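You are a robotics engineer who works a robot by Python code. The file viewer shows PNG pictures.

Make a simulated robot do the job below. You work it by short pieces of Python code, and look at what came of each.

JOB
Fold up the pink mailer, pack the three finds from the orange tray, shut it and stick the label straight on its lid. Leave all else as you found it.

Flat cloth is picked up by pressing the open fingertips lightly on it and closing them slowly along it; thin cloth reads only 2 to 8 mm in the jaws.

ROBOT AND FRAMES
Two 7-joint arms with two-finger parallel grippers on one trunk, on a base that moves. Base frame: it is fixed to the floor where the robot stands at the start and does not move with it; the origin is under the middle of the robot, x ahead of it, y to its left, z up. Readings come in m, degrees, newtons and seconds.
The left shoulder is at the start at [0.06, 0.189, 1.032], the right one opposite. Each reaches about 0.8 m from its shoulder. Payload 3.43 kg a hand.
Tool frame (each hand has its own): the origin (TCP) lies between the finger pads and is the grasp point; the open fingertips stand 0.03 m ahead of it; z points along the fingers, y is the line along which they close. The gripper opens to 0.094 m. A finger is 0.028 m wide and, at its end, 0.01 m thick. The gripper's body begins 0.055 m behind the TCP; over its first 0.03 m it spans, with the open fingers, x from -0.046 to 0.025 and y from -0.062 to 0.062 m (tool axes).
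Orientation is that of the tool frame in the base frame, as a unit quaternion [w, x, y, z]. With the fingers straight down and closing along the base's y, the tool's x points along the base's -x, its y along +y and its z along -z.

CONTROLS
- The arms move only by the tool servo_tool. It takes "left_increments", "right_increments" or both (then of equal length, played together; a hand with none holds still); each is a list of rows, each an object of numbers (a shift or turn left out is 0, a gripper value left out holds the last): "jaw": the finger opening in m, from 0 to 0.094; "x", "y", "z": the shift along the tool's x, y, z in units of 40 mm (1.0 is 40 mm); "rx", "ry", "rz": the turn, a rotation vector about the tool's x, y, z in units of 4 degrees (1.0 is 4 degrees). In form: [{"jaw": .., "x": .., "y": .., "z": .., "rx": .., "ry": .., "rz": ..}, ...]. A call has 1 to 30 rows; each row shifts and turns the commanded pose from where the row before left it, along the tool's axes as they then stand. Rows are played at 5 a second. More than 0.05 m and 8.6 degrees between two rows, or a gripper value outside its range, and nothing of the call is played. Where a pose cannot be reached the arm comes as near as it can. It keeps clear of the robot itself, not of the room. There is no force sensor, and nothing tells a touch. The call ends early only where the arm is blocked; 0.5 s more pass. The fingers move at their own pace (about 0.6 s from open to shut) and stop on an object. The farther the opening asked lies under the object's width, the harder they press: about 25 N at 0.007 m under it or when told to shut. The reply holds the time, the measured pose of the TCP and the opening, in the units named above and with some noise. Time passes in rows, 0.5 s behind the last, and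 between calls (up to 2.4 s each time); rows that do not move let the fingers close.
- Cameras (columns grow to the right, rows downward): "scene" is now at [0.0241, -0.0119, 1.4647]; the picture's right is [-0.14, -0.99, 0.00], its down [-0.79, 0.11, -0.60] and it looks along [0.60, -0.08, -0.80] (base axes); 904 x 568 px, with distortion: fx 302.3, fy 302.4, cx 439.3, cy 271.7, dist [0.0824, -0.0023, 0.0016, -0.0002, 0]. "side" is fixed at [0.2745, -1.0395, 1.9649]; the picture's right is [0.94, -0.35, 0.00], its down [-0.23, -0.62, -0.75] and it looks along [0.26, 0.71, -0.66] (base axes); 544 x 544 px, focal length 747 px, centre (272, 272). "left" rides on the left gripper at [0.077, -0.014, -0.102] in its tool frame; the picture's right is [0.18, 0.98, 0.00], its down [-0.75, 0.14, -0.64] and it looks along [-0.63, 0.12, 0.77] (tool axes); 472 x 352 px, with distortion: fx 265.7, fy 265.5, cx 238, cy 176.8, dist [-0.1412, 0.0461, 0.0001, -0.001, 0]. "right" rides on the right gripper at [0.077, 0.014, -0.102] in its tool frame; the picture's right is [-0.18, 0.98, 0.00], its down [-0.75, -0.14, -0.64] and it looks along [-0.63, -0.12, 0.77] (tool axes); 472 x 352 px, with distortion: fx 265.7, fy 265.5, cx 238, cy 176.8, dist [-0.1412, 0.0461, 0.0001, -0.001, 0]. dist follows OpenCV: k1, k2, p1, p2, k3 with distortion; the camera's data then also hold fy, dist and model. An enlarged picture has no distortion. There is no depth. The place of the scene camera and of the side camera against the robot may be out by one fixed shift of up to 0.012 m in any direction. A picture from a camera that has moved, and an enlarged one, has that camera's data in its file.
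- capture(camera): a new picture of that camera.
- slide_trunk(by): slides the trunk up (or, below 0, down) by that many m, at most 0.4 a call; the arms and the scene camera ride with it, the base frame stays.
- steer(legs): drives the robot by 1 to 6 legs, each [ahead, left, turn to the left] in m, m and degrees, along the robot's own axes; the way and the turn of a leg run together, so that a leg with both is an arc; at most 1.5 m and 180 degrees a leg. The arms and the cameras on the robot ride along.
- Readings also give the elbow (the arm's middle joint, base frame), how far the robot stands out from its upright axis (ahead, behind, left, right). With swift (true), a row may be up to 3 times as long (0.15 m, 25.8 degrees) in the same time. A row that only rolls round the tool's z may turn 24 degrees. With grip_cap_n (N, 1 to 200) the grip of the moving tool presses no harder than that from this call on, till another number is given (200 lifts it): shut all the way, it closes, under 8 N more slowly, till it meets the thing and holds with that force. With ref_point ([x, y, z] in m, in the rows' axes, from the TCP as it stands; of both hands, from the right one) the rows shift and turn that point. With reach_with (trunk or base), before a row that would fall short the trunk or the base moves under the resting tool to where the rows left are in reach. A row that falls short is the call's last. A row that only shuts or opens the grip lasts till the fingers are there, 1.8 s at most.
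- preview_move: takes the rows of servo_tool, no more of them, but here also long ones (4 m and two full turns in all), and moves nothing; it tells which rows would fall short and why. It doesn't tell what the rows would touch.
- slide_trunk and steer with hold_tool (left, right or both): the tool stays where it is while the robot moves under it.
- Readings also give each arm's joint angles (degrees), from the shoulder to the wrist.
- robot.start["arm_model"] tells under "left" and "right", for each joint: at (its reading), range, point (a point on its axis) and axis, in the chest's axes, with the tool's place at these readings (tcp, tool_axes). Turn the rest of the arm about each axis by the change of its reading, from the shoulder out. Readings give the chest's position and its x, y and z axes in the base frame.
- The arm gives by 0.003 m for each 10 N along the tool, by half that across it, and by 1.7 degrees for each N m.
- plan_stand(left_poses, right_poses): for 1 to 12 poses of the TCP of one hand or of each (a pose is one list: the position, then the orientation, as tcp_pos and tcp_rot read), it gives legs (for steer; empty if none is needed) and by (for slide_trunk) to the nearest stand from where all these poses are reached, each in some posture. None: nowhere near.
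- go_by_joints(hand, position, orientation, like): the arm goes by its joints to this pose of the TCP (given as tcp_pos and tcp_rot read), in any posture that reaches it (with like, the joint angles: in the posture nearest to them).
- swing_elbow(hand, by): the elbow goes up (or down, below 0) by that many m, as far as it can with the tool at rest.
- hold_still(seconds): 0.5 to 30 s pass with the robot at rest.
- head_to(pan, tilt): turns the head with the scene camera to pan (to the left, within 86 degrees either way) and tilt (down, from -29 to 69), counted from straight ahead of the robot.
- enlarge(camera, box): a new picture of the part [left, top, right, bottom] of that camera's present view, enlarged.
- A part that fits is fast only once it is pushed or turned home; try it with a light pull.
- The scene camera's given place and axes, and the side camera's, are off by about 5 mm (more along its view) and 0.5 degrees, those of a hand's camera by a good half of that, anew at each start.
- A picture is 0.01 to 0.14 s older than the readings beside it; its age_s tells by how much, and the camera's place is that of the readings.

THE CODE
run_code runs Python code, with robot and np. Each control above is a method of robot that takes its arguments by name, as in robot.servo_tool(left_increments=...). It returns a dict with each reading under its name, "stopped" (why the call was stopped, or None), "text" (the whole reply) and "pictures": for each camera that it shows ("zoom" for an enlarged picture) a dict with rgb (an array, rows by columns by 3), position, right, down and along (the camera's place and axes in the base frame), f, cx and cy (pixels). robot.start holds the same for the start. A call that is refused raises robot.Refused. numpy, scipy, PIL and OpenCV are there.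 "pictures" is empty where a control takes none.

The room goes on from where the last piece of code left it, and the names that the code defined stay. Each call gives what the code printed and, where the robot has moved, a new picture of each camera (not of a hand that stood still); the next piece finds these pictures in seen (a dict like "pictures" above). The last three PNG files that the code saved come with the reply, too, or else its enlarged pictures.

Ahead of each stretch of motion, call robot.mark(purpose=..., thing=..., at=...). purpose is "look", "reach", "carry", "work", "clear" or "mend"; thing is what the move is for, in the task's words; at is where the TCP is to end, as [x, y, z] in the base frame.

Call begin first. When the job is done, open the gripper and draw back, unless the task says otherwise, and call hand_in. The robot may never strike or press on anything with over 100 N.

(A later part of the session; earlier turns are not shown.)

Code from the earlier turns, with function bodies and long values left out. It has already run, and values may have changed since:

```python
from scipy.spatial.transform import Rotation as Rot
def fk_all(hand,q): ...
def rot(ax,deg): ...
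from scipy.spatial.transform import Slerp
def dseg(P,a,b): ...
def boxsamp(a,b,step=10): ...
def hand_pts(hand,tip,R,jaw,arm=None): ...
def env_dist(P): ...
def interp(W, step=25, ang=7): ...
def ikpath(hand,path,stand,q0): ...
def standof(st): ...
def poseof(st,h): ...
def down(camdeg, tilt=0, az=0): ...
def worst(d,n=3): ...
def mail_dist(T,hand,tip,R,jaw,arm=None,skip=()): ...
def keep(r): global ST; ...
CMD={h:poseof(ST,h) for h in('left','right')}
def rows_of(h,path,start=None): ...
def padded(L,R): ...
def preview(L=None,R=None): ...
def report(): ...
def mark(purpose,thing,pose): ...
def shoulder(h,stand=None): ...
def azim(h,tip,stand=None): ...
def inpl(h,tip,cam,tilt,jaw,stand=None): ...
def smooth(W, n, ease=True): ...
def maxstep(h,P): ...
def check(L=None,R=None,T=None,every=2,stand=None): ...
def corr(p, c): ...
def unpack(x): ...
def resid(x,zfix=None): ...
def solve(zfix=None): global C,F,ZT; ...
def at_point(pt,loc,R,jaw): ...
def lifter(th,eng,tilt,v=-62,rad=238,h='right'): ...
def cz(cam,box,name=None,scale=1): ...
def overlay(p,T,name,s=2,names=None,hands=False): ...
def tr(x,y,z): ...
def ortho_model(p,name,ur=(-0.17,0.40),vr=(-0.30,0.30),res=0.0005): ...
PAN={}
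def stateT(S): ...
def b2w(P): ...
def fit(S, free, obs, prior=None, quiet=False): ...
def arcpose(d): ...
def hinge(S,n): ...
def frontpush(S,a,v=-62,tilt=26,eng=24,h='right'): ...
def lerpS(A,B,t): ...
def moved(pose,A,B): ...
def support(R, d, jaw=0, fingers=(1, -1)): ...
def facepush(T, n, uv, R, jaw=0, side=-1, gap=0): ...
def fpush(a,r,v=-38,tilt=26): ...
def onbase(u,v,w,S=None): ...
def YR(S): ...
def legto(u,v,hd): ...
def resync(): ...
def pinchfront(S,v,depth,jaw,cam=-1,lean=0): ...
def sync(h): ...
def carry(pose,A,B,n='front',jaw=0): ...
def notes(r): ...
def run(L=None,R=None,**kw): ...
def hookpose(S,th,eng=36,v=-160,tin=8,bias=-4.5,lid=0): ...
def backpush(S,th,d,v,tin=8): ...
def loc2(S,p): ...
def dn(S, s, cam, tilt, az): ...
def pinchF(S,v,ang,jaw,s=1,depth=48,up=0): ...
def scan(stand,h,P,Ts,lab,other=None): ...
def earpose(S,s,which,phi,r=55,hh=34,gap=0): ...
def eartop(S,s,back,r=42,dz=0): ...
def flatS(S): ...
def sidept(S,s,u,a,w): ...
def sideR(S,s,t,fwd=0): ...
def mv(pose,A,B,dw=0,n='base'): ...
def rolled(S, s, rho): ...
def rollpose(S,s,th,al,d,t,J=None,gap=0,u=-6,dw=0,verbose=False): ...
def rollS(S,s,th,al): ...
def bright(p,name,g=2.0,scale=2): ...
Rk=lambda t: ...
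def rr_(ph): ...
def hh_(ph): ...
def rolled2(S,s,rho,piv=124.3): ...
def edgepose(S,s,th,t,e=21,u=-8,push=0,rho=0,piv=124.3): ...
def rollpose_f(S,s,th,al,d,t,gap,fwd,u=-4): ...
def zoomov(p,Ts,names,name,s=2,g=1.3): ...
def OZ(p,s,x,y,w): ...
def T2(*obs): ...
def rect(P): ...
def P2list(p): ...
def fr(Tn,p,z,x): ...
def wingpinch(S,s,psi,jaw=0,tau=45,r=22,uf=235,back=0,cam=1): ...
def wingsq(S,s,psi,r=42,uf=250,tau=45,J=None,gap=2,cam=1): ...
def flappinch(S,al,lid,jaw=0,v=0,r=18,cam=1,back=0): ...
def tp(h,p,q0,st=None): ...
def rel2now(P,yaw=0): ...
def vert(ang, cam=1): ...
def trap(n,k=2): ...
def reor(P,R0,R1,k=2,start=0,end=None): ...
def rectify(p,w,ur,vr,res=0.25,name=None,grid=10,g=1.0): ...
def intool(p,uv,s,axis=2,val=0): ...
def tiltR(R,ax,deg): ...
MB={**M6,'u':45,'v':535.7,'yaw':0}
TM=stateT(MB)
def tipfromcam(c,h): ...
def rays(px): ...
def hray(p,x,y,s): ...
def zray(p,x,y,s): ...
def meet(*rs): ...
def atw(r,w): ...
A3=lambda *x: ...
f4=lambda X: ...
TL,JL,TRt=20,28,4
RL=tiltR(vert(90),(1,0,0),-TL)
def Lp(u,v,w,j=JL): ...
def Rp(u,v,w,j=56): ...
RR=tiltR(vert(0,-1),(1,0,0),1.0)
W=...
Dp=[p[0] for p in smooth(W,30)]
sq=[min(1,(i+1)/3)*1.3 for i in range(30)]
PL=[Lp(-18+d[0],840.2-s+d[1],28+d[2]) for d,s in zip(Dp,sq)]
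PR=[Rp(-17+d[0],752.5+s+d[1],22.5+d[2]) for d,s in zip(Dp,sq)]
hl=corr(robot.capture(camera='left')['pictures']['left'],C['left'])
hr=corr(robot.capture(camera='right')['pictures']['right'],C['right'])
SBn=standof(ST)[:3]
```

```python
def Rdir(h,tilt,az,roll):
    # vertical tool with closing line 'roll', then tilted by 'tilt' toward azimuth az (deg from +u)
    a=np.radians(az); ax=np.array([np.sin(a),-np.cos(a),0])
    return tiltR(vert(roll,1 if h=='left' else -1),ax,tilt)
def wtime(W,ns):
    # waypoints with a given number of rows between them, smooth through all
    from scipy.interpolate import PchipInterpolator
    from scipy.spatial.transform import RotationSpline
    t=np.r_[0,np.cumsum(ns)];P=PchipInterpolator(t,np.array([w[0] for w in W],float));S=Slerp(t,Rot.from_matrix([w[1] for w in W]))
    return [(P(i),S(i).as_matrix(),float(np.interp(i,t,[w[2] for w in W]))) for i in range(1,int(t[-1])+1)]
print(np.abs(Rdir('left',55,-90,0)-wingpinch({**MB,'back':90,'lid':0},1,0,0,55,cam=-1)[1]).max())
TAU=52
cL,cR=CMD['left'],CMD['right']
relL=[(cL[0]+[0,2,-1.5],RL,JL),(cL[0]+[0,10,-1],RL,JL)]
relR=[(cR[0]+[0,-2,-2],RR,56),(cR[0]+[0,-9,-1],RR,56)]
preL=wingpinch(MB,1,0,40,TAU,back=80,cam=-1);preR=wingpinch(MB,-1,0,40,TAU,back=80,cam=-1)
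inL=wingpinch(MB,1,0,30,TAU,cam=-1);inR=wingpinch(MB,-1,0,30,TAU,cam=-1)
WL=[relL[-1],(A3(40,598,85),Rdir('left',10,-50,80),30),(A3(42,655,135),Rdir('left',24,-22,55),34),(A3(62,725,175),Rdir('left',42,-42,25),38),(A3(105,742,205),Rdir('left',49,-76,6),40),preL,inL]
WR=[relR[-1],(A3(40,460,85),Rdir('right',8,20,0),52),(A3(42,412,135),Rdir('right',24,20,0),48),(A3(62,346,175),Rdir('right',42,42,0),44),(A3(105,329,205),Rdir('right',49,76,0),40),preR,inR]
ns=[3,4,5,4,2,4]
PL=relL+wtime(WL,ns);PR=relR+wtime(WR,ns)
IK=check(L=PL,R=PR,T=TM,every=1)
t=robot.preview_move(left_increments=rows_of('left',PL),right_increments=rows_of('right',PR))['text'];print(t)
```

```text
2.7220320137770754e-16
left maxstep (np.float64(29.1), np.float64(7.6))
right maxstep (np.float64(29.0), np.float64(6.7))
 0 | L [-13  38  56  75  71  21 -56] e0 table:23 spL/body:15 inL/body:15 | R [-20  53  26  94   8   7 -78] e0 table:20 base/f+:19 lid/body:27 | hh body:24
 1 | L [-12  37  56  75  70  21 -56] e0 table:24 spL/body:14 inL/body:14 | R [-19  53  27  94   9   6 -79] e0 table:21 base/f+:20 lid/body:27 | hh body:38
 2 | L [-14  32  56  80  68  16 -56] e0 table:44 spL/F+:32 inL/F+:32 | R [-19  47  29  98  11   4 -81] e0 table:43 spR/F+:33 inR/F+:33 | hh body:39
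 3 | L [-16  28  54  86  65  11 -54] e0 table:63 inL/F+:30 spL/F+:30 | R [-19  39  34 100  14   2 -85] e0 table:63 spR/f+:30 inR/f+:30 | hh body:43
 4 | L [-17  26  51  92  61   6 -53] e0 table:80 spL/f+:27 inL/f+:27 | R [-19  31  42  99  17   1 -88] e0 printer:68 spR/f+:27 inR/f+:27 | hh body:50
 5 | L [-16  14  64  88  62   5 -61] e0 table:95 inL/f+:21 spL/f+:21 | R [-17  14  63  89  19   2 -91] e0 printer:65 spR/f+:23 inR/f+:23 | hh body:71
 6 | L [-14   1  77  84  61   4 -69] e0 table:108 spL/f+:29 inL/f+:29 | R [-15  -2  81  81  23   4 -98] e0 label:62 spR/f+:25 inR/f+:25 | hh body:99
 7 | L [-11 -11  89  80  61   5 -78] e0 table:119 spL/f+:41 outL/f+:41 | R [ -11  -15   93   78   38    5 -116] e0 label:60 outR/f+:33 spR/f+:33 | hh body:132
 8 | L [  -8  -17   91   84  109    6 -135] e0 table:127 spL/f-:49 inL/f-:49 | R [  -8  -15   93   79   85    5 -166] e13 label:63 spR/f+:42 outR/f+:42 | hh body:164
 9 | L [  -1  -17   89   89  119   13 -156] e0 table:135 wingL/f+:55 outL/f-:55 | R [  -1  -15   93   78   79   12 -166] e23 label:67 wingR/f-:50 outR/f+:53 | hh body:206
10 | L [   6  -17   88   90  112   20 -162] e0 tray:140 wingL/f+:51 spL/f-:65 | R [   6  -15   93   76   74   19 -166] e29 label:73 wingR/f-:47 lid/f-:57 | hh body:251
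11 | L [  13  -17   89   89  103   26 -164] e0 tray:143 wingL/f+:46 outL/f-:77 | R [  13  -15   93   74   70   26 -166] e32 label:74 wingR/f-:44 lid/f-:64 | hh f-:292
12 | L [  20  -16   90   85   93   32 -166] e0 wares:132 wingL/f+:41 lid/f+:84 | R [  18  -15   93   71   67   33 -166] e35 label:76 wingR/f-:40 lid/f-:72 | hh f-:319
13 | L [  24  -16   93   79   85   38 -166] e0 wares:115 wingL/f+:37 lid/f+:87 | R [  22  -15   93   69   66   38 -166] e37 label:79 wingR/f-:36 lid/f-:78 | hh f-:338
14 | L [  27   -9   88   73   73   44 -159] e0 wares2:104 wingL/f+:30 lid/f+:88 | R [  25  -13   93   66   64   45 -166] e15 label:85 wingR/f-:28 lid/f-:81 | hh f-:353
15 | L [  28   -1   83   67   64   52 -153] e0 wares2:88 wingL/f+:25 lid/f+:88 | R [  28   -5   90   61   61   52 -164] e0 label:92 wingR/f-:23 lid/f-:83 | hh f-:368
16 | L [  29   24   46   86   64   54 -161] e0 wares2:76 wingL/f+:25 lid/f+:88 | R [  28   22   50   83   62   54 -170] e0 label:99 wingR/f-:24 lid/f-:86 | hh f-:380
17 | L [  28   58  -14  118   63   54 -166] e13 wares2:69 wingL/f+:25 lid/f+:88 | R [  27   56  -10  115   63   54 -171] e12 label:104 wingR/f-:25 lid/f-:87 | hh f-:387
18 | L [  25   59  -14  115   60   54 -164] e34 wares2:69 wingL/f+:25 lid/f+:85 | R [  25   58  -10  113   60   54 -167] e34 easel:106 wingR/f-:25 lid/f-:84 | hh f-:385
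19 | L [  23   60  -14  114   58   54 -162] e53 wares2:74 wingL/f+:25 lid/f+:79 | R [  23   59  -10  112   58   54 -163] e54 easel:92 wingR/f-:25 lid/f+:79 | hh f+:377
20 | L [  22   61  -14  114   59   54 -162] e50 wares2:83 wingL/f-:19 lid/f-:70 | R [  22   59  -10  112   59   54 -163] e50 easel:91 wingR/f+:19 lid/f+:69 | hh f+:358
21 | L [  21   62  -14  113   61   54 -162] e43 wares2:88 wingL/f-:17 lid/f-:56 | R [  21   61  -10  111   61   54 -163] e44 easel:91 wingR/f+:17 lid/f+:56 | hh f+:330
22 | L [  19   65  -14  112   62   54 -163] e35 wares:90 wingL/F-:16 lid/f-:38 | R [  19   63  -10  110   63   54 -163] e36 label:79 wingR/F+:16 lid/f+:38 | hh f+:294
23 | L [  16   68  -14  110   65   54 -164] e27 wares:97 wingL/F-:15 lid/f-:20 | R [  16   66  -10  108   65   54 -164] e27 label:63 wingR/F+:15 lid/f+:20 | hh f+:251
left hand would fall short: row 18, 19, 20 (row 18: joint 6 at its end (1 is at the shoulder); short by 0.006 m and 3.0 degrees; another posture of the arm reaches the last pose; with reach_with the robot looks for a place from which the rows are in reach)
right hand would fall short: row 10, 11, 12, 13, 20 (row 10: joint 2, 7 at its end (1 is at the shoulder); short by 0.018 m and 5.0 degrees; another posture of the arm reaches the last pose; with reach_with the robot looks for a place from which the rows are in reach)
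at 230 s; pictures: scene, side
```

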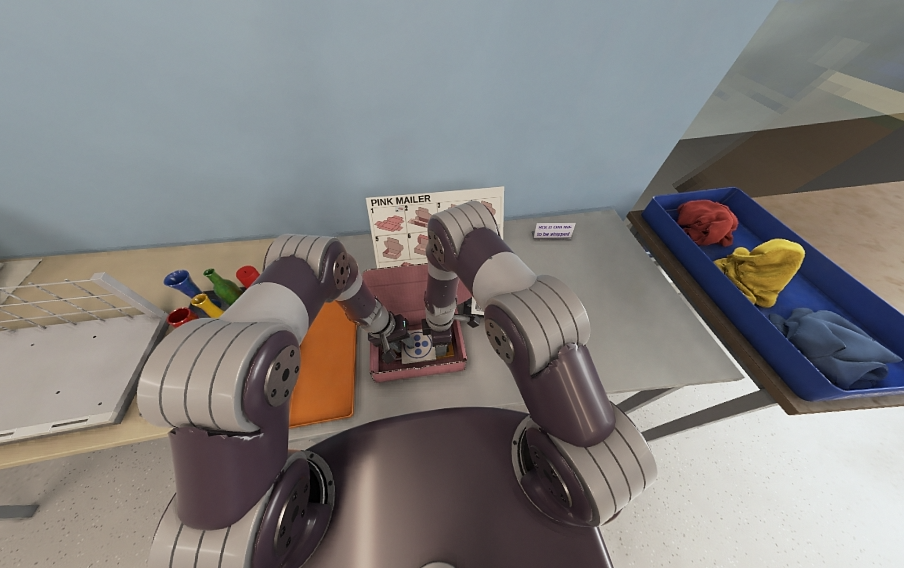

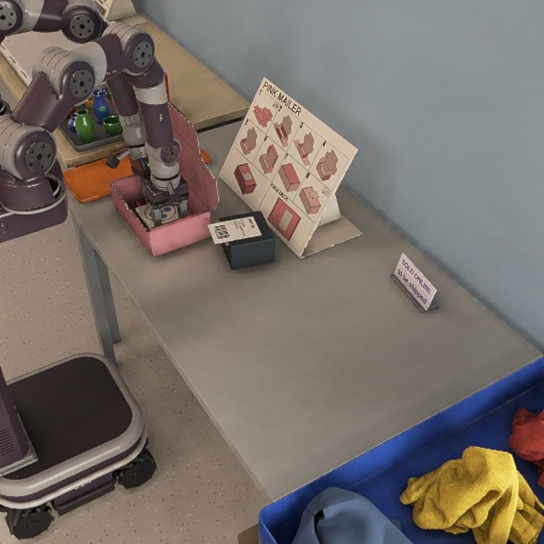

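```python
from scipy.optimize import least_squares
from scipy.interpolate import PchipInterpolator
def fkb(h,q,stand=None):
    stand=standof(ST) if stand is None else stand
    pp,RR_,pts,axs=fk_all(h,np.array(q,float)); Rs=rot((0,0,1),stand[3]); R_=Rs@RR_
    return Rs@pp*1000+np.array(stand[:3])+30*R_[:,2],R_
def jpath(h,q0,tips,wr,q3=None,stand=None):
    q=np.array(q0,float);out=[];Q=[]
    for i,(tp_,w_) in enumerate(zip(tips,wr)):
        qq=q.copy()
        def res(x):
            t_,R_=fkb(h,np.r_[x,w_],stand)
            return np.r_[t_-tp_,0.05*(x-qq[:4]),0 if q3 is None else 0.3*(x[2]-q3[i])]
        x=least_squares(res,q[:4]).x; q=np.r_[x,w_]; out.append(fkb(h,q,stand)[1]);Q.append(q)
    return out,np.array(Q)
def mkpath(h,way,ns,Rend=None,R0=None):
    # way: (tip, (q3,q5,q6,q7), jaw)
    t=np.r_[0,np.cumsum(ns)];ii=np.arange(0,t[-1]+1)
    tips=PchipInterpolator(t,np.array([w[0] for w in way],float))(ii);J=PchipInterpolator(t,np.array([w[1] for w in way],float))(ii)
    Rs,Q=jpath(h,ST[h+'_joint angles'],tips,J[:,1:],J[:,0])
    d0=Rot.from_matrix((CMD[h][1] if R0 is None else R0)@Rs[0].T).as_rotvec(); d1=np.zeros(3) if Rend is None else Rot.from_matrix(Rend@Rs[-1].T).as_rotvec()
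    out=[]
    for i in ii[1:]:
        f=i/t[-1]; out.append((tips[i],Rot.from_rotvec(d0*max(0,1-3*f)+d1*max(0,3*f-2)).as_matrix()@Rs[i],float(np.interp(i,t,[w[2] for w in way]))))
    return out,Q
qe=tp('left',preL,[18,49,34,70,-122,-66,26],SBn);print(qe, tp('right',preR,[18,49,34,70,-122,-66,26],SBn))
qE=qe[0]
wayL=[(relL[-1][0],(55,69.5,20,-54.4),JL),(A3(38,592,88),(52,35,6,-22),30),(A3(42,655,135),(48,5,-14,-12),34),(A3(60,722,175),(44,-40,-34,0),38),(A3(104,742,203),(40,-95,-55,15),40),(preL[0],(qE[2],qE[4],qE[5],qE[6]),40)]
wayR=[(relR[-1][0],(25.6,6.9,6.9,-76.2),56),(A3(38,465,88),(28,0,-3,-72),52),(A3(42,412,135),(32,-15,-18,-62),48),(A3(60,349,175),(36,-50,-36,-35),44),(A3(104,329,203),(38,-95,-55,5),40),(preR[0],(qE[2],qE[4],qE[5],qE[6]),40)]
ns=[4,4,5,5,3]
L1,QL=mkpath('left',wayL,ns,preL[1]);R1,QR=mkpath('right',wayR,ns,preR[1])
PL=relL+L1+wtime([preL,inL],[4]);PR=relR+R1+wtime([preR,inR],[4])
IK=check(L=PL,R=PR,T=TM,every=1)
t=robot.preview_move(left_increments=rows_of('left',PL),right_increments=rows_of('right',PR))['text'];print(t)
```

```text
([25, 46, 26, 74, -130, -71, 31], 0.0, [-42.0, 841.0, 556.0], [120.0, 918.0, 351.0]) ([25, 46, 26, 74, -130, -71, 31], 0.0, [-42.0, 230.0, 556.0], [120.0, 153.0, 351.0])
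left maxstep (np.float64(21.3), np.float64(13.5))
right maxstep (np.float64(20.6), np.float64(12.9))
 0 | L [-13  38  56  75  71  21 -56] e0 table:23 spL/body:15 inL/body:15 | R [-20  53  26  94   8   7 -78] e0 table:20 base/f+:19 lid/body:27 | hh body:24
 1 | L [-12  37  56  75  70  21 -56] e0 table:24 spL/body:14 inL/body:14 | R [-19  53  27  94   9   6 -79] e0 table:21 base/f+:20 lid/body:27 | hh body:38
 2 | L [-14  36  52  81  66  17 -50] e0 table:40 flap/wrist:33 spL/body:34 | R [-20  48  27  98   8   5 -79] e0 table:39 lid/body:32 spR/F+:33 | hh body:33
 3 | L [-16  34  48  87  62  13 -46] e0 table:55 spL/F+:38 inL/F+:38 | R [-20  44  28 101   8   2 -80] e0 table:55 spR/F+:32 inR/F+:32 | hh body:32
 4 | L [-18  32  45  92  59   9 -44] e0 table:70 spL/F+:36 inL/F+:36 | R [-20  38  33 102  11   1 -83] e0 table:69 spR/f+:32 inR/f+:32 | hh body:33
 5 | L [-19  28  45  96  57   5 -45] e0 table:84 spL/f+:34 inL/f+:34 | R [-20  29  44  98  13   1 -85] e0 printer:75 spR/f+:31 inR/f+:31 | hh body:38
 6 | L [-20  22  50  97  56   1 -48] e0 table:97 spL/f+:28 inL/f+:28 | R [-18  18  57  93  14   2 -88] e0 printer:72 spR/f+:28 inR/f+:28 | hh body:53
 7 | L [-18  14  58  95  54  -1 -51] e0 table:110 spL/f+:31 inL/f+:31 | R [-16   5  71  87  19   4 -93] e0 label:65 spR/f+:28 inR/f+:28 | hh body:83
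 8 | L [-16   4  68  93  51  -3 -52] e0 table:120 outL/f+:42 spL/f+:42 | R [ -12   -6   83   82   27    6 -102] e0 label:59 outR/f+:35 spR/f+:35 | hh body:119
 9 | L [-13  -7  79  89  46  -2 -53] e0 table:129 spL/f-:51 inL/f-:51 | R [  -8  -15   90   80   40    7 -116] e0 label:60 outR/f+:45 spR/f+:45 | hh body:153
10 | L [  -8  -17   88   86  105    1 -117] e0 tray:136 inL/f-:58 spL/f-:58 | R [  -4  -17   89   85   74    8 -151] e0 label:65 wingR/f-:48 lid/f-:51 | hh body:185
11 | L [  -3  -17   85   91  135    6 -154] e0 tray:143 wingL/f+:56 spL/f-:66 | R [   1  -17   87   87   83   11 -161] e6 label:73 wingR/f-:46 lid/f-:57 | hh body:220
12 | L [   2  -17   84   94  130   12 -154] e0 tray:149 wingL/f+:52 spL/f-:76 | R [   7  -17   87   86   83   16 -161] e12 label:79 wingR/f-:42 lid/f-:66 | hh body:255
13 | L [   8  -17   83   95  122   17 -153] e0 tray:155 wingL/f+:50 lid/f-:79 | R [  12  -17   87   85   83   21 -161] e16 label:82 wingR/f-:39 lid/f-:76 | hh body:288
14 | L [  14  -17   84   94  114   23 -150] e0 tray:162 wingL/f+:49 lid/f-:80 | R [  17  -17   87   84   83   27 -161] e17 label:85 wingR/f-:35 lid/f-:84 | hh body:316
15 | L [  19  -15   83   92  107   30 -150] e0 tray:168 wingL/f+:45 lid/f-:80 | R [  21  -17   90   80   83   33 -161] e14 label:88 wingR/f-:33 lid/f-:88 | hh f-:328
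16 | L [  23  -12   83   89  100   36 -150] e0 wares:149 wingL/f+:40 lid/f-:79 | R [  25  -17   93   79   87   39 -166] e0 label:91 wingR/f-:32 lid/f+:90 | hh f-:340
17 | L [  27   -7   83   82   92   43 -149] e0 wares:128 wingL/f+:36 lid/f-:79 | R [  28  -12   92   74   84   45 -163] e0 label:95 wingR/f-:31 lid/f+:87 | hh f-:350
18 | L [  30   -2   83   74   83   50 -149] e0 wares:108 wingL/f+:34 lid/f-:80 | R [  30   -5   90   68   79   52 -159] e0 label:99 wingR/f-:32 lid/f+:85 | hh f-:359
19 | L [  30   36   23  111   89   50 -169] e17 wares2:86 wingL/f+:33 lid/f-:81 | R [  30   19   54   90   83   52 -168] e15 label:102 wingR/f-:32 lid/f+:84 | hh f-:367
20 | L [  29   59  -17  128   82   50 -171] e34 wares2:70 wingL/f+:31 lid/f-:82 | R [  29   56  -12  123   79   52 -171] e28 label:104 wingR/f-:31 lid/f+:83 | hh f-:372
21 | L [  26   61  -17  125   73   50 -170] e54 wares2:66 wingL/f+:28 lid/f-:81 | R [  26   53   -3  114   71   52 -168] e42 label:107 wingR/f-:28 lid/f+:82 | hh f-:375
22 | L [  23   62  -17  120   62   50 -166] e71 wares2:74 wingL/f+:25 lid/f+:79 | R [  23   53   -3  108   59   52 -161] e55 easel:92 wingR/f-:25 lid/f-:79 | hh f+:377
23 | L [  22   64  -17  119   63   50 -167] e65 wares2:82 wingL/f-:19 lid/f+:64 | R [  21   55   -3  108   60   52 -162] e49 easel:92 wingR/f+:19 lid/f-:63 | hh f-:345
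24 | L [  20   65  -17  118   64   50 -167] e58 wares:87 wingL/f-:17 lid/f+:48 | R [  19   57   -3  107   62   52 -162] e42 label:85 wingR/f+:17 lid/f-:48 | hh f+:314
25 | L [  18   67  -17  117   66   50 -167] e51 wares:90 wingL/f+:16 lid/f+:33 | R [  17   59   -3  106   64   52 -163] e37 label:72 wingR/f-:16 lid/f-:33 | hh f+:282
26 | L [  16   69  -17  116   68   50 -168] e44 wares:97 wingL/F-:15 lid/f-:20 | R [  16   61   -3  105   66   52 -163] e32 label:63 wingR/F+:15 lid/f+:20 | hh f+:251
left hand would fall short: row 21, 22, 23, 24, 25, 26, 27 (row 21: joint 6 at its end (1 is at the shoulder); short by 0.009 m and 9.0 degrees; another posture of the arm reaches the last pose; with reach_with the robot looks for a place from which the rows are in reach)
right hand would fall short: row 14, 21, 22, 23, 24, 25, 26, 27 (row 14: joint 2, 7 at its end (1 is at the shoulder); short by 0.014 m and 6.0 degrees; another posture of the arm reaches the last pose; with reach_with the robot looks for a place from which the rows are in reach)
at 230 s; pictures: scene, side
```

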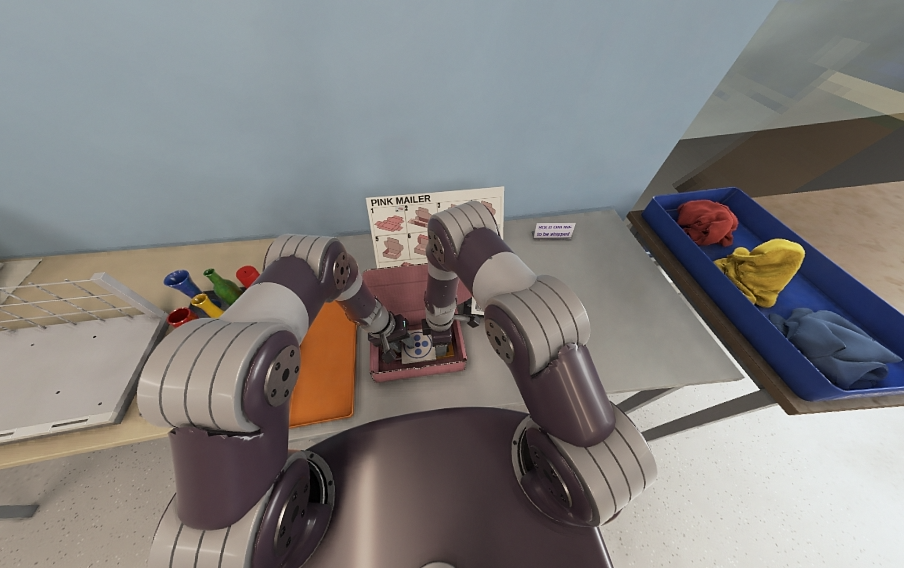

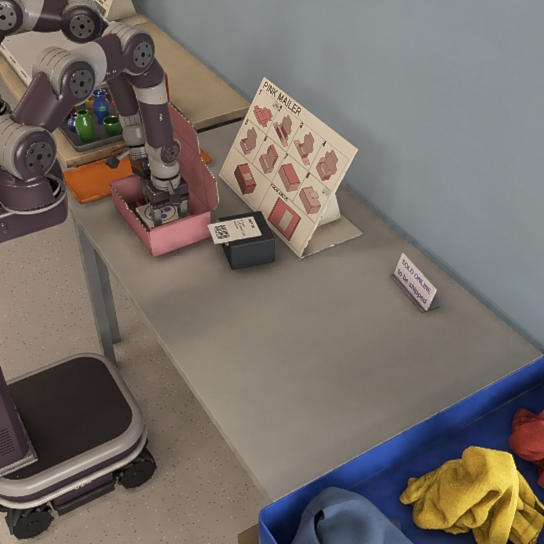

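```python
def approach(t2,a2,t3,a3,a1=0,ns=(4,4,5,4,3)):
    out=[]
    for h,s,rel in(('left',1,relL),('right',-1,relR)):
        V=lambda u,dv,w:A3(u,535.7+s*dv,w)
        r0=(78,55,28,8) if s>0 else (0,0,0,0)
        pre=preL if s>0 else preR; inn=inL if s>0 else inR
        W=[rel[-1],(V(40,62 if s>0 else 72,88),Rdir(h,10,s*a1,r0[0]),30 if s>0 else 52),(V(42,110,130),Rdir(h,t2,s*a2,r0[1]),36 if s>0 else 48),(V(55,170,168),Rdir(h,t3,s*a3,r0[2]),40),(V(98,202,200),Rdir(h,50,-s*70,r0[3]),40),pre,inn]
        out.append(rel+wtime(W,list(ns)+[4]))
    return out
for args in((32,0,46,-35),(32,10,46,-35),(36,0,48,-30),(36,10,48,-30),(40,15,50,-25,10),(30,20,44,-35,10)):
    PL,PR=approach(*args)
    qL=ikpath('left',PL,standof(ST),ST['left_joint angles']);qR=ikpath('right',PR,standof(ST),ST['right_joint angles'])
    t=robot.preview_move(left_increments=rows_of('left',PL),right_increments=rows_of('right',PR))['text']
    print(args,maxstep('left',PL),maxstep('right',PR),qL[-1][0].round(0),qR[-1][0].round(0),'\n  ',t[:330].replace('\n',' // '))
```

```text
(32, 0, 46, -35) (np.float64(29.7), np.float64(7.9)) (np.float64(29.7), np.float64(7.1)) [  18.   55.   18.   83. -121.  -62.   24.] [  17.   48.   33.   72. -122.  -63.   27.] 
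   right hand would fall short: row 11, 12, 13, 14, 15, 16, 17, 18, 19, 20, 21 (row 11: joint 2, 5 at its end (1 is at the shoulder); short by 0.005 m and 2.0 degrees; another posture of the arm reaches the last pose; with reach_with the robot looks for a place from which the rows are in reach)
(32, 10, 46, -35) (np.float64(29.7), np.float64(8.1)) (np.float64(29.7), np.float64(7.1)) [  18.   56.   16.   84. -121.  -62.   24.] [  17.   47.   34.   71. -122.  -63.   27.] 
   right hand would fall short: row 12, 13, 14, 15, 16, 17, 18, 19 (row 12: joint 2, 5 at its end (1 is at the shoulder); short by 0.012 m and 4.0 degrees; another posture of the arm reaches the last pose; with reach_with the robot looks for a place from which the rows are in reach)
(36, 0, 48, -30) (np.float64(29.7), np.float64(8.6)) (np.float64(29.7), np.float64(8.2)) [  18.   55.   17.   84. -121.  -62.   24.] [  17.   44.   42.   65. -123.  -65.   29.] 
   right hand would fall short: row 11, 12, 13, 14, 15, 16, 17, 18, 19, 20, 21 (row 11: joint 2, 3, 5 at its end (1 is at the shoulder); short by 0.005 m and 1.0 degrees; another posture of the arm reaches the last pose; with reach_with the robot looks for a place from which the rows are in reach)
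(36, 10, 48, -30) (np.float64(29.7), np.float64(8.8)) (np.float64(29.7), np.float64(8.2)) [  18.   56.   16.   85. -121.  -62.   24.] [  17.   48.   32.   73. -122.  -63.   27.] 
   right hand would fall short: row 12, 13, 14, 15, 16, 17, 18, 19, 20, 21, 22, 23, 24, 25, 26 (row 12: joint 2, 5 at its end (1 is at the shoulder); short by 0.01 m and 3.0 degrees; another posture of the arm reaches the last pose; with reach_with the robot looks for a place from which the rows are in reach)
(40, 15, 50, -25, 10) (np.float64(29.7), np.float64(9.5)) (np.float64(29.7), np.float64(9.3)) [  18.   58.   11.   88. -121.  -61.   23.] [  17.   48.   33.   73. -122.  -63.   27.] 
   right hand would fall short: row 13, 14, 15, 16, 17, 18, 19, 20, 21, 22, 23, 24, 25, 26 (row 13: joint 2, 3, 5 at its end (1 is at the shoulder); short by 0.019 m and 7.0 degrees; another posture of the arm reaches the last pose; with reach_with the robot looks for a place from which the rows are in reach)
(30, 20, 44, -35, 10) (np.float64(29.7), np.float64(7.7)) (np.float64(29.7), np.float64(7.2)) [  18.   59.    9.   89. -120.  -61.   23.] [  17.   49.   31.   74. -122.  -63.   27.] 
   right hand would fall short: row 12, 13, 14, 15, 16, 17, 18, 19 (row 12: joint 2, 5 at its end (1 is at the shoulder); short by 0.004 m and 2.0 degrees; another posture of the arm reaches the last pose; with reach_with the robot looks for a place from which the rows are in reach)
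at 230 s; pictures: scene, side
```

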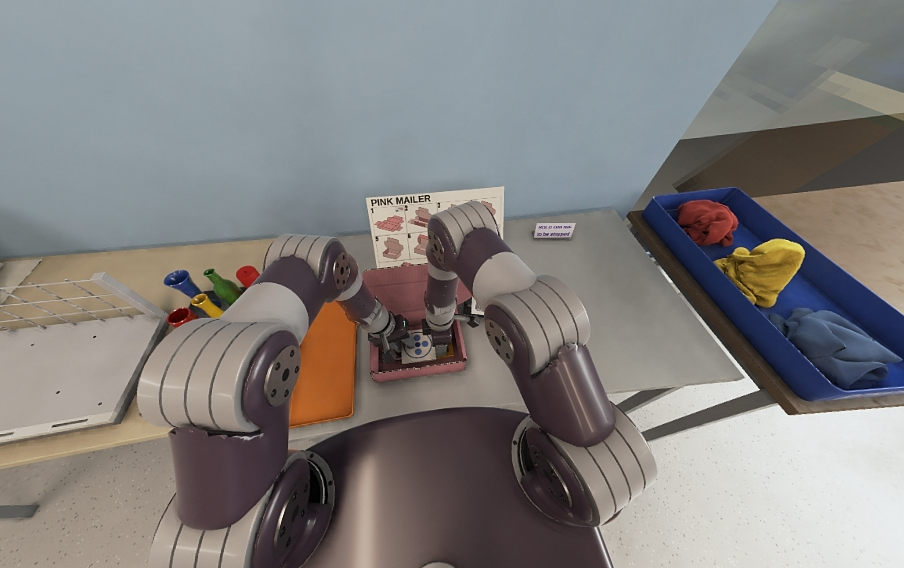

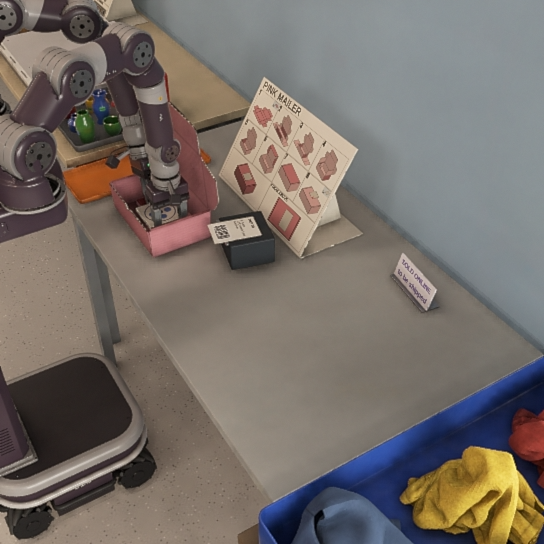

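```python
def apprR(t1,a1,t2,a2,t3,a3,ro=(0,0,0),ns=(4,4,5,4,3),dv=(72,110,170)):
    h,s='right',-1
    V=lambda u,dv,w:A3(u,535.7+s*dv,w)
    W=[relR[-1],(V(40,dv[0],88),Rdir(h,t1,s*a1,ro[0]),52),(V(42,dv[1],130),Rdir(h,t2,s*a2,ro[1]),48),(V(55,dv[2],168),Rdir(h,t3,s*a3,ro[2]),40),(V(98,202,200),Rdir(h,50,-s*70,ro[2]/3),40),preR,inR]
    return relR+wtime(W,list(ns)+[4])
for t1,a1 in((10,0),(20,0),(20,-20),(20,20),(12,40)):
  for t2,a2 in((36,-20),(36,0),(36,25)):
    for ro in((0,0,0),(12,20,12),(-12,-20,-12)):
        P_=apprR(t1,a1,t2,a2,46,-35,ro)
        t=robot.preview_move(right_increments=rows_of('right',P_))['text']
        print(t1,a1,t2,a2,ro,maxstep('right',P_)[1],t[:120].replace('right hand would fall short:',''))
```

```text
10 0 36 -20 (0, 0, 0) 7.1 every row is in reach
10 0 36 -20 (12, 20, 12) 8.1  row 9, 10, 11, 12, 13, 14, 15, 16, 17, 18, 19 (row 9: joint 3 at its end (1 is at the shoul
10 0 36 -20 (-12, -20, -12) 7.1 every row is in reach
10 0 36 0 (0, 0, 0) 7.1  row 11, 12, 13, 14, 15, 16, 17, 18, 19, 20, 21, 22 (row 11: joint 2, 3, 5 at its end (1 is 
10 0 36 0 (12, 20, 12) 8.1  row 11, 12, 13, 14, 15, 16, 17, 18, 19 (row 11: joint 2, 3, 5 at its end (1 is at the shoul
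10 0 36 0 (-12, -20, -12) 6.8  row 11, 12, 13, 14, 15, 16, 17, 18, 19, 20, 21, 22 (row 11: joint 2, 3, 5 at its end (1 is 
10 0 36 25 (0, 0, 0) 8.3  row 13, 14, 15, 16, 17, 18, 19, 21 (row 13: joint 2, 5 at its end (1 is at the shoulder); s
10 0 36 25 (12, 20, 12) 8.9  row 13, 14, 15, 16, 17, 18, 19, 20, 21, 22, 23, 24, 25, 26 (row 13: joint 2, 5 at its end (
10 0 36 25 (-12, -20, -12) 7.9  row 13, 14, 15, 16, 17, 18, 19, 20, 21, 22 (row 13: joint 2, 5 at its end (1 is at the shou
20 0 36 -20 (0, 0, 0) 7.1  row 9, 10, 11, 12, 13, 14, 15, 16, 17, 18, 19, 20, 21, 22 (row 9: joint 3, 5 at its end (1 
20 0 36 -20 (12, 20, 12) 8.1  row 9, 10, 11, 12, 13, 14, 15, 16, 17, 18, 19 (row 9: joint 3, 5 at its end (1 is at the sh
20 0 36 -20 (-12, -20, -12) 6.6 every row is in reach
20 0 36 0 (0, 0, 0) 7.1  row 11, 12, 13, 14, 15, 16, 17, 18, 19, 20, 21, 22 (row 11: joint 2, 3, 5 at its end (1 is 
20 0 36 0 (12, 20, 12) 8.1  row 11, 12, 13, 14, 15, 16, 17, 18, 19 (row 11: joint 2, 3, 5 at its end (1 is at the shoul
20 0 36 0 (-12, -20, -12) 6.6 every row is in reach
20 0 36 25 (0, 0, 0) 8.3  row 13, 14, 15, 16, 17, 18, 19, 21 (row 13: joint 2, 5 at its end (1 is at the shoulder); s
20 0 36 25 (12, 20, 12) 8.9  row 13, 14, 15, 16, 17, 18, 19, 20, 21, 22, 23, 24, 25, 26 (row 13: joint 2, 5 at its end (
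20 0 36 25 (-12, -20, -12) 7.9 every row is in reach
20 -20 36 -20 (0, 0, 0) 7.1  row 7, 8 (row 7: joint 3 at its end (1 is at the shoulder); short by 0.012 m and 4.0 degree
20 -20 36 -20 (12, 20, 12) 8.1  row 7 (row 7: joint 3 at its end (1 is at the shoulder); short by 0.012 m and 4.0 degrees; 
20 -20 36 -20 (-12, -20, -12) 6.6  row 7, 8 (row 7: joint 3 at its end (1 is at the shoulder); short by 0.012 m and 4.0 degree
20 -20 36 0 (0, 0, 0) 7.1 every row is in reach
20 -20 36 0 (12, 20, 12) 8.1 every row is in reach
20 -20 36 0 (-12, -20, -12) 6.6 every row is in reach
20 -20 36 25 (0, 0, 0) 8.3 every row is in reach
20 -20 36 25 (12, 20, 12) 8.9 every row is in reach
20 -20 36 25 (-12, -20, -12) 7.9 every row is in reach
20 20 36 -20 (0, 0, 0) 7.1  row 9, 10, 11, 12, 13, 14, 15, 16, 17, 18, 19, 20 (row 9: joint 3, 5 at its end (1 is at th
20 20 36 -20 (12, 20, 12) 8.1  row 9, 10, 11, 12, 13, 14, 15, 16, 17, 18, 19 (row 9: joint 3, 5 at its end (1 is at the sh
20 20 36 -20 (-12, -20, -12) 6.7  row 9, 10, 11, 12, 13, 14, 15, 16, 17, 18, 19, 20, 21, 22 (row 9: joint 3, 5 at its end (1 
20 20 36 0 (0, 0, 0) 7.1  row 11, 12, 13, 14, 15, 16, 17, 18, 19, 20, 21, 22 (row 11: joint 2, 3, 5 at its end (1 is 
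20 20 36 0 (12, 20, 12) 8.1  row 11, 12, 13, 14, 15, 16, 17, 18, 19 (row 11: joint 2, 3, 5 at its end (1 is at the shoul
20 20 36 0 (-12, -20, -12) 6.6  row 11, 12, 13, 14, 15, 16, 17, 18, 19, 20, 21, 22 (row 11: joint 2, 3, 5 at its end (1 is 
20 20 36 25 (0, 0, 0) 8.3  row 13, 14, 15, 16, 17, 18, 19, 21 (row 13: joint 2, 5 at its end (1 is at the shoulder); s
20 20 36 25 (12, 20, 12) 8.9  row 13, 14, 15, 16, 17, 18, 19, 20, 21, 22, 23, 24, 25, 26 (row 13: joint 2, 5 at its end (
20 20 36 25 (-12, -20, -12) 7.9  row 13, 14, 15, 16, 17, 18, 19, 20, 21, 22 (row 13: joint 2, 5 at its end (1 is at the shou
12 40 36 -20 (0, 0, 0) 7.9  row 9, 10, 12, 13, 14, 15, 16, 17, 18, 19 (row 9: joint 3 at its end (1 is at the shoulder)
12 40 36 -20 (12, 20, 12) 8.1  row 9, 10, 12, 13, 14, 15, 16, 17 (row 9: joint 3 at its end (1 is at the shoulder); short 
12 40 36 -20 (-12, -20, -12) 8.4  row 9, 10, 11, 12, 13, 14, 15, 16, 17, 18, 19, 20, 21, 22 (row 9: joint 3, 5 at its end (1 
12 40 36 0 (0, 0, 0) 7.1  row 11, 12, 13, 14, 15, 16, 17, 18, 19, 20, 21, 22 (row 11: joint 2, 3, 5 at its end (1 is 
12 40 36 0 (12, 20, 12) 8.1  row 11, 12, 13, 14, 15, 16, 17, 18, 19 (row 11: joint 2, 3, 5 at its end (1 is at the shoul
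12 40 36 0 (-12, -20, -12) 7.4  row 11, 12, 13, 14, 15, 16, 17, 18, 19, 20, 21, 22 (row 11: joint 2, 3, 5 at its end (1 is 
12 40 36 25 (0, 0, 0) 8.3  row 13, 14, 15, 16, 17, 18, 19, 21 (row 13: joint 2, 5 at its end (1 is at the shoulder); s
12 40 36 25 (12, 20, 12) 8.9  row 13, 14, 15, 16, 17, 18, 19, 20, 21, 22, 23, 24, 25, 26 (row 13: joint 2, 5 at its end (
12 40 36 25 (-12, -20, -12) 7.9  row 13, 14, 15, 16, 17, 18, 19, 20, 21, 22 (row 13: joint 2, 5 at its end (1 is at the shou
at 230 s; pictures: scene, side
```

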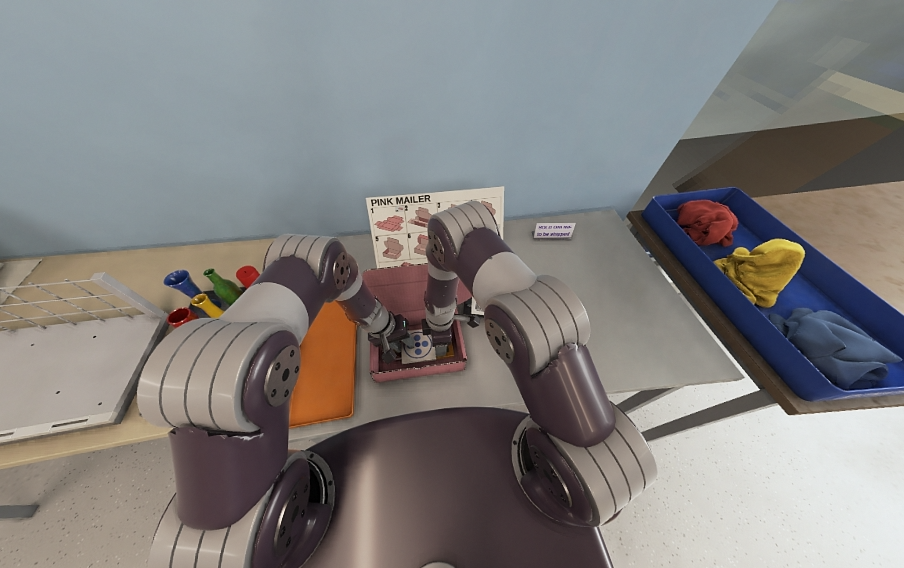

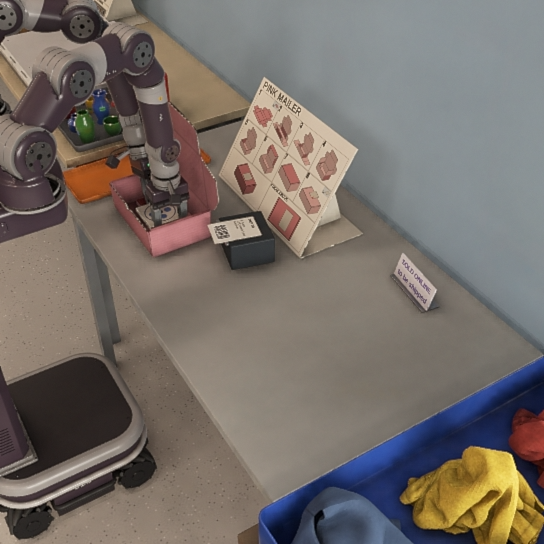

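```python
tailR=[wingpinch(MB,-1,ps,0,TAU,cam=-1) for ps in(24,48,72,98)]
tailL=[wingpinch(MB,1,ps,0,TAU,cam=-1) for ps in(24,48,72,98)]
for args in((20,-20,36,0,46,-35,(0,0,0)),(20,-20,36,0,46,-35,(-12,-20,-12)),(18,-20,34,-5,46,-35,(0,0,0)),(22,-20,36,-5,46,-35,(0,0,0)),(20,-25,36,0,46,-35,(0,0,0)),(20,-15,36,0,46,-35,(0,0,0)),(20,-20,36,0,46,-35,(-6,-10,-6)),(20,-20,36,10,46,-35,(-6,-10,-6))):
    P_=apprR(*args)
    print(args,robot.preview_move(right_increments=rows_of('right',P_+tailR))['text'][:150])
for args in((32,0,46,-35),(30,0,46,-35),(34,0,46,-35),(32,-10,46,-35),(32,10,46,-35)):
    P_=approach(*args)[0]
    print(args,robot.preview_move(left_increments=rows_of('left',P_+tailL))['text'][:150])
PL=approach(32,0,46,-35)[0];PR=apprR(20,-20,36,0,46,-35,(-6,-10,-6))
IK=check(L=PL,R=PR,T=TM,every=1)
print(robot.preview_move(left_increments=rows_of('left',PL+tailL),right_increments=rows_of('right',PR+tailR))['text'])
```

```text
(20, -20, 36, 0, 46, -35, (0, 0, 0)) every row is in reach
(20, -20, 36, 0, 46, -35, (-12, -20, -12)) every row is in reach
(18, -20, 34, -5, 46, -35, (0, 0, 0)) every row is in reach
(22, -20, 36, -5, 46, -35, (0, 0, 0)) every row is in reach
(20, -25, 36, 0, 46, -35, (0, 0, 0)) right hand would fall short: row 7, 8, 9 (row 7: joint 3, 7 at its end (1 is at the shoulder); short by 0.006 m and 3.0 degrees; another posture of th
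(20, -15, 36, 0, 46, -35, (0, 0, 0)) every row is in reach
(20, -20, 36, 0, 46, -35, (-6, -10, -6)) every row is in reach
(20, -20, 36, 10, 46, -35, (-6, -10, -6)) every row is in reach
(32, 0, 46, -35) every row is in reach
(30, 0, 46, -35) every row is in reach
(34, 0, 46, -35) every row is in reach
(32, -10, 46, -35) every row is in reach
(32, 10, 46, -35) every row is in reach
left maxstep (np.float64(29.7), np.float64(7.9))
right maxstep (np.float64(29.7), np.float64(6.8))
 0 | L [-13  38  56  75  71  21 -56] e0 table:23 spL/body:15 inL/body:15 | R [-20  53  26  94   8   7 -78] e0 table:20 base/f+:19 lid/body:27 | hh body:24
 1 | L [-12  37  56  75  70  21 -56] e0 table:24 spL/body:14 inL/body:14 | R [-19  53  27  94   9   6 -79] e0 table:21 base/f+:20 lid/body:27 | hh body:38
 2 | L [-15  33  55  80  68  15 -54] e0 table:40 spL/F+:34 inL/F+:34 | R [-19  38  45  88  19   3 -88] e0 table:37 spR/F-:31 inR/F-:31 | hh body:36
 3 | L [-18  31  52  86  64   9 -52] e0 table:57 spL/F+:35 inL/F+:35 | R [-19  23  65  80  26   2 -94] e0 table:51 spR/f-:30 inR/f-:30 | hh body:37
 4 | L [-21  31  45  94  61   2 -49] e0 table:72 inL/F+:34 spL/F+:34 | R [-19   9  81  74  29   1 -95] e0 table:64 spR/f-:29 inR/f-:29 | hh body:40
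 5 | L [-24  34  35 104  60  -5 -48] e0 table:85 spL/f+:28 inL/f+:28 | R [-19   0  88  76  -4  -3 -60] e0 printer:70 spR/f-:31 inR/f-:31 | hh body:43
 6 | L [-24  22  51  99  51  -9 -46] e0 table:94 inL/f+:25 spL/f+:25 | R [-21   2  81  86  15 -12 -78] e0 label:70 spR/f+:31 inR/f+:31 | hh body:52
 7 | L [-24  12  62  97  42 -14 -43] e0 table:102 spL/f+:31 inL/f+:31 | R [-22   3  76  93  19 -20 -80] e0 label:68 spR/f+:26 inR/f+:26 | hh body:69
 8 | L [-23   6  69  98  33 -20 -40] e0 table:109 spL/f+:40 inL/f+:40 | R [-22   4  74  99  21 -28 -80] e0 label:67 spR/f+:24 inR/f+:24 | hh body:90
 9 | L [-21   3  72 102  23 -28 -38] e0 table:115 inL/f-:41 spL/f-:41 | R [-22   4  72 103  22 -36 -80] e0 label:68 spR/f+:30 inR/f+:30 | hh body:112
10 | L [-13   1  72 105   5 -32 -32] e0 table:123 spL/f-:44 inL/f-:44 | R [-14   3  72 107   5 -38 -72] e0 label:69 spR/f+:38 outR/f+:38 | hh body:151
11 | L [ -4   2  70 108 -11 -37 -30] e0 table:130 outL/f-:51 spL/f-:51 | R [ -4   4  69 109 -11 -41 -66] e0 label:69 outR/f+:48 spR/f+:48 | hh body:194
12 | L [  5   5  67 110 -27 -42 -30] e0 tray:136 wingL/f+:51 spL/f-:59 | R [  5   6  66 111 -26 -43 -61] e0 label:69 wingR/f-:51 lid/f-:59 | hh body:237
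13 | L [ 14   8  63 111 -41 -45 -29] e0 tray:139 wingL/f+:47 spL/f-:70 | R [ 14  10  62 112 -41 -45 -57] e0 label:72 wingR/f-:49 lid/f-:64 | hh f-:271
14 | L [ 21  12  60 110 -55 -47 -28] e0 wares:131 wingL/f+:43 lid/f+:77 | R [ 21  13  57 112 -54 -47 -52] e0 label:75 wingR/f-:45 lid/f-:70 | hh f-:294
15 | L [ 25  17  51 109 -72 -45 -19] e0 wares:114 wingL/f+:34 lid/f+:80 | R [ 25  19  48 111 -71 -45 -38] e0 label:80 wingR/f-:37 lid/f-:73 | hh f-:318
16 | L [ 28  24  42 106 -89 -46  -7] e0 wares:101 wingL/f+:25 lid/f+:83 | R [ 28  26  38 109 -88 -45 -22] e0 label:86 wingR/f-:25 lid/f-:78 | hh f-:343
17 | L [  29   30   34  102 -103  -50    3] e0 wares2:85 wingL/f+:22 lid/f+:85 | R [  29   32   29  105 -103  -49   -7] e0 label:92 wingR/f-:21 lid/f-:82 | hh f-:363
18 | L [  29   36   28   96 -114  -56   12] e0 wares2:75 wingL/f+:21 lid/f+:85 | R [  29   39   23   99 -113  -55    5] e0 label:98 wingR/f-:21 lid/f-:84 | hh f-:375
19 | L [  28   41   23   91 -120  -60   19] e0 wares2:73 wingL/f+:21 lid/f+:83 | R [  28   43   19   95 -120  -59   14] e0 label:102 wingR/f-:20 lid/f-:82 | hh f-:377
20 | L [  26   46   19   86 -126  -64   25] e0 wares2:73 wingL/f+:24 lid/f-:81 | R [  26   48   15   89 -125  -64   22] e0 easel:104 wingR/f-:24 lid/f-:81 | hh f-:378
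21 | L [  25   50   16   81 -130  -69   29] e0 wares2:74 wingL/f+:25 lid/f+:79 | R [  25   53   11   85 -130  -69   29] e0 easel:92 wingR/f+:25 lid/f-:79 | hh f-:377
22 | L [  24   51   16   82 -129  -69   29] e0 wares2:81 wingL/f-:20 lid/f-:72 | R [  24   53   11   85 -129  -68   28] e0 easel:91 wingR/f+:20 lid/f+:72 | hh f+:363
23 | L [  23   52   16   83 -127  -67   28] e0 wares2:86 wingL/f-:17 lid/f-:58 | R [  23   54   12   86 -127  -66   27] e0 easel:91 wingR/f+:17 lid/f+:58 | hh f+:335
24 | L [  20   53   17   83 -124  -64   26] e0 wares:89 wingL/F-:16 lid/f-:39 | R [  20   55   13   86 -124  -64   26] e0 label:79 wingR/F+:16 lid/f+:39 | hh f+:296
25 | L [  18   55   18   83 -121  -62   24] e0 wares:97 wingL/f+:15 lid/f+:20 | R [  17   57   13   86 -121  -61   24] e0 label:63 wingR/f-:15 lid/f-:20 | hh f+:251
every row is in reach
at 230 s; pictures: scene, side
```

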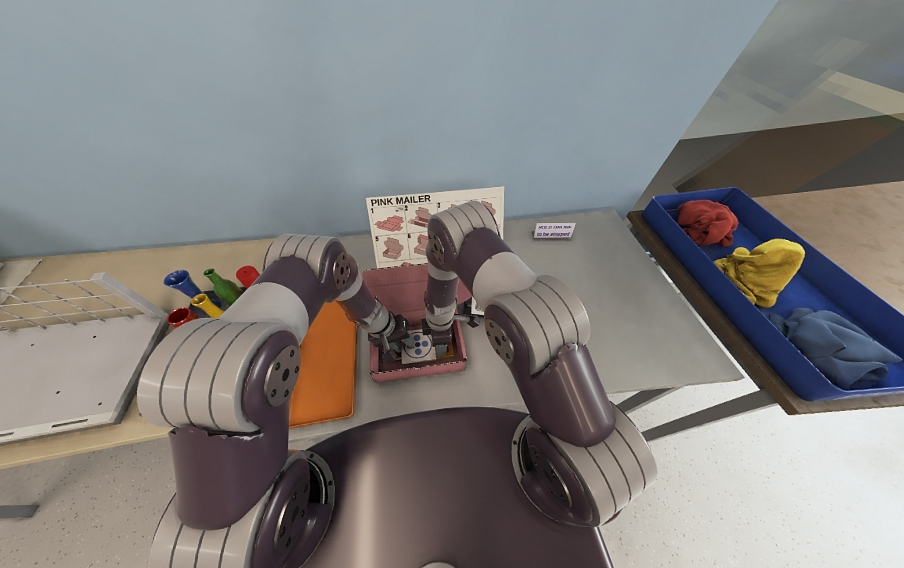

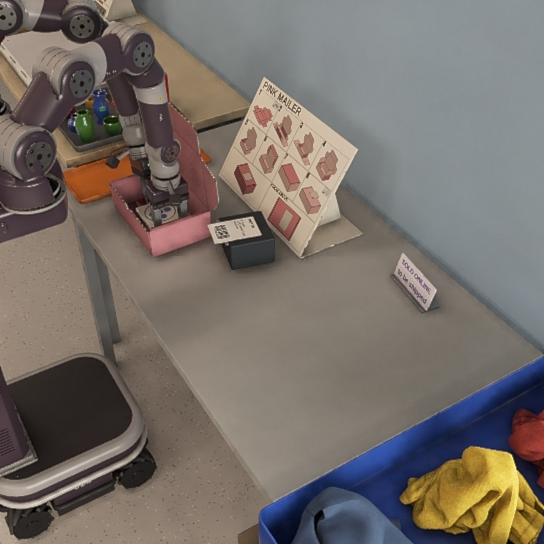

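```python
mark('clear','tile (find)',PL[1])
r=run(L=PL[:2],R=PR[:2])
t=robot.preview_move(left_increments=rows_of('left',PL[2:]+tailL),right_increments=rows_of('right',PR[2:]+tailR))['text'];print(t)
if 'every row' in t:
    mark('reach',"the lid's two wings",PL[-1])
    r=run(L=PL[2:22],R=PR[2:22])
hl=cz('left',[0,0,472,352],'c.png',2);hr=cz('right',[0,0,472,352],'d.png',2)
a=cz('scene',[320,240,520,400],'a.png',1.3)
```

```text
left tip [ 43.6 573.1  32. ] err [1.6 0.3 0.2] rot [-0.   0.2  0. ] jaw 28.2 q [-11.9, 37.5, 55.7, 75.0, 69.9, 20.9, -55.9]
right tip [ 44.8 469.3  21.8] err [1.8 1.5 0.6] rot [ 0.2  0.2 -0.1] jaw 56.3 q [-19.3, 52.1, 27.0, 94.0, 10.1, 6.7, -80.6]
t 231.4 stand [-350.4  535.2  427.9   -0. ] stopped None
every row is in reach
left tip [126.2 735.  203.7] err [ 2.3  2.3 -2.2] rot [ 0.   0.4 -0.1] jaw 40.2 q [25.4, 45.6, 28.0, 72.1, -130.8, -71.1, 31.3]
right tip [124.7 338.9 207.5] err [0.8 0.3 1.5] rot [-0.1  0.  -0. ] jaw 39.7 q [25.2, 44.6, 28.9, 72.4, -130.3, -70.6, 30.9]
t 235.9 stand [-348.6  534.8  433.6   -0. ] stopped None
at 236 s; pictures: scene, right, left, side, c.png, d.png, a.png
```

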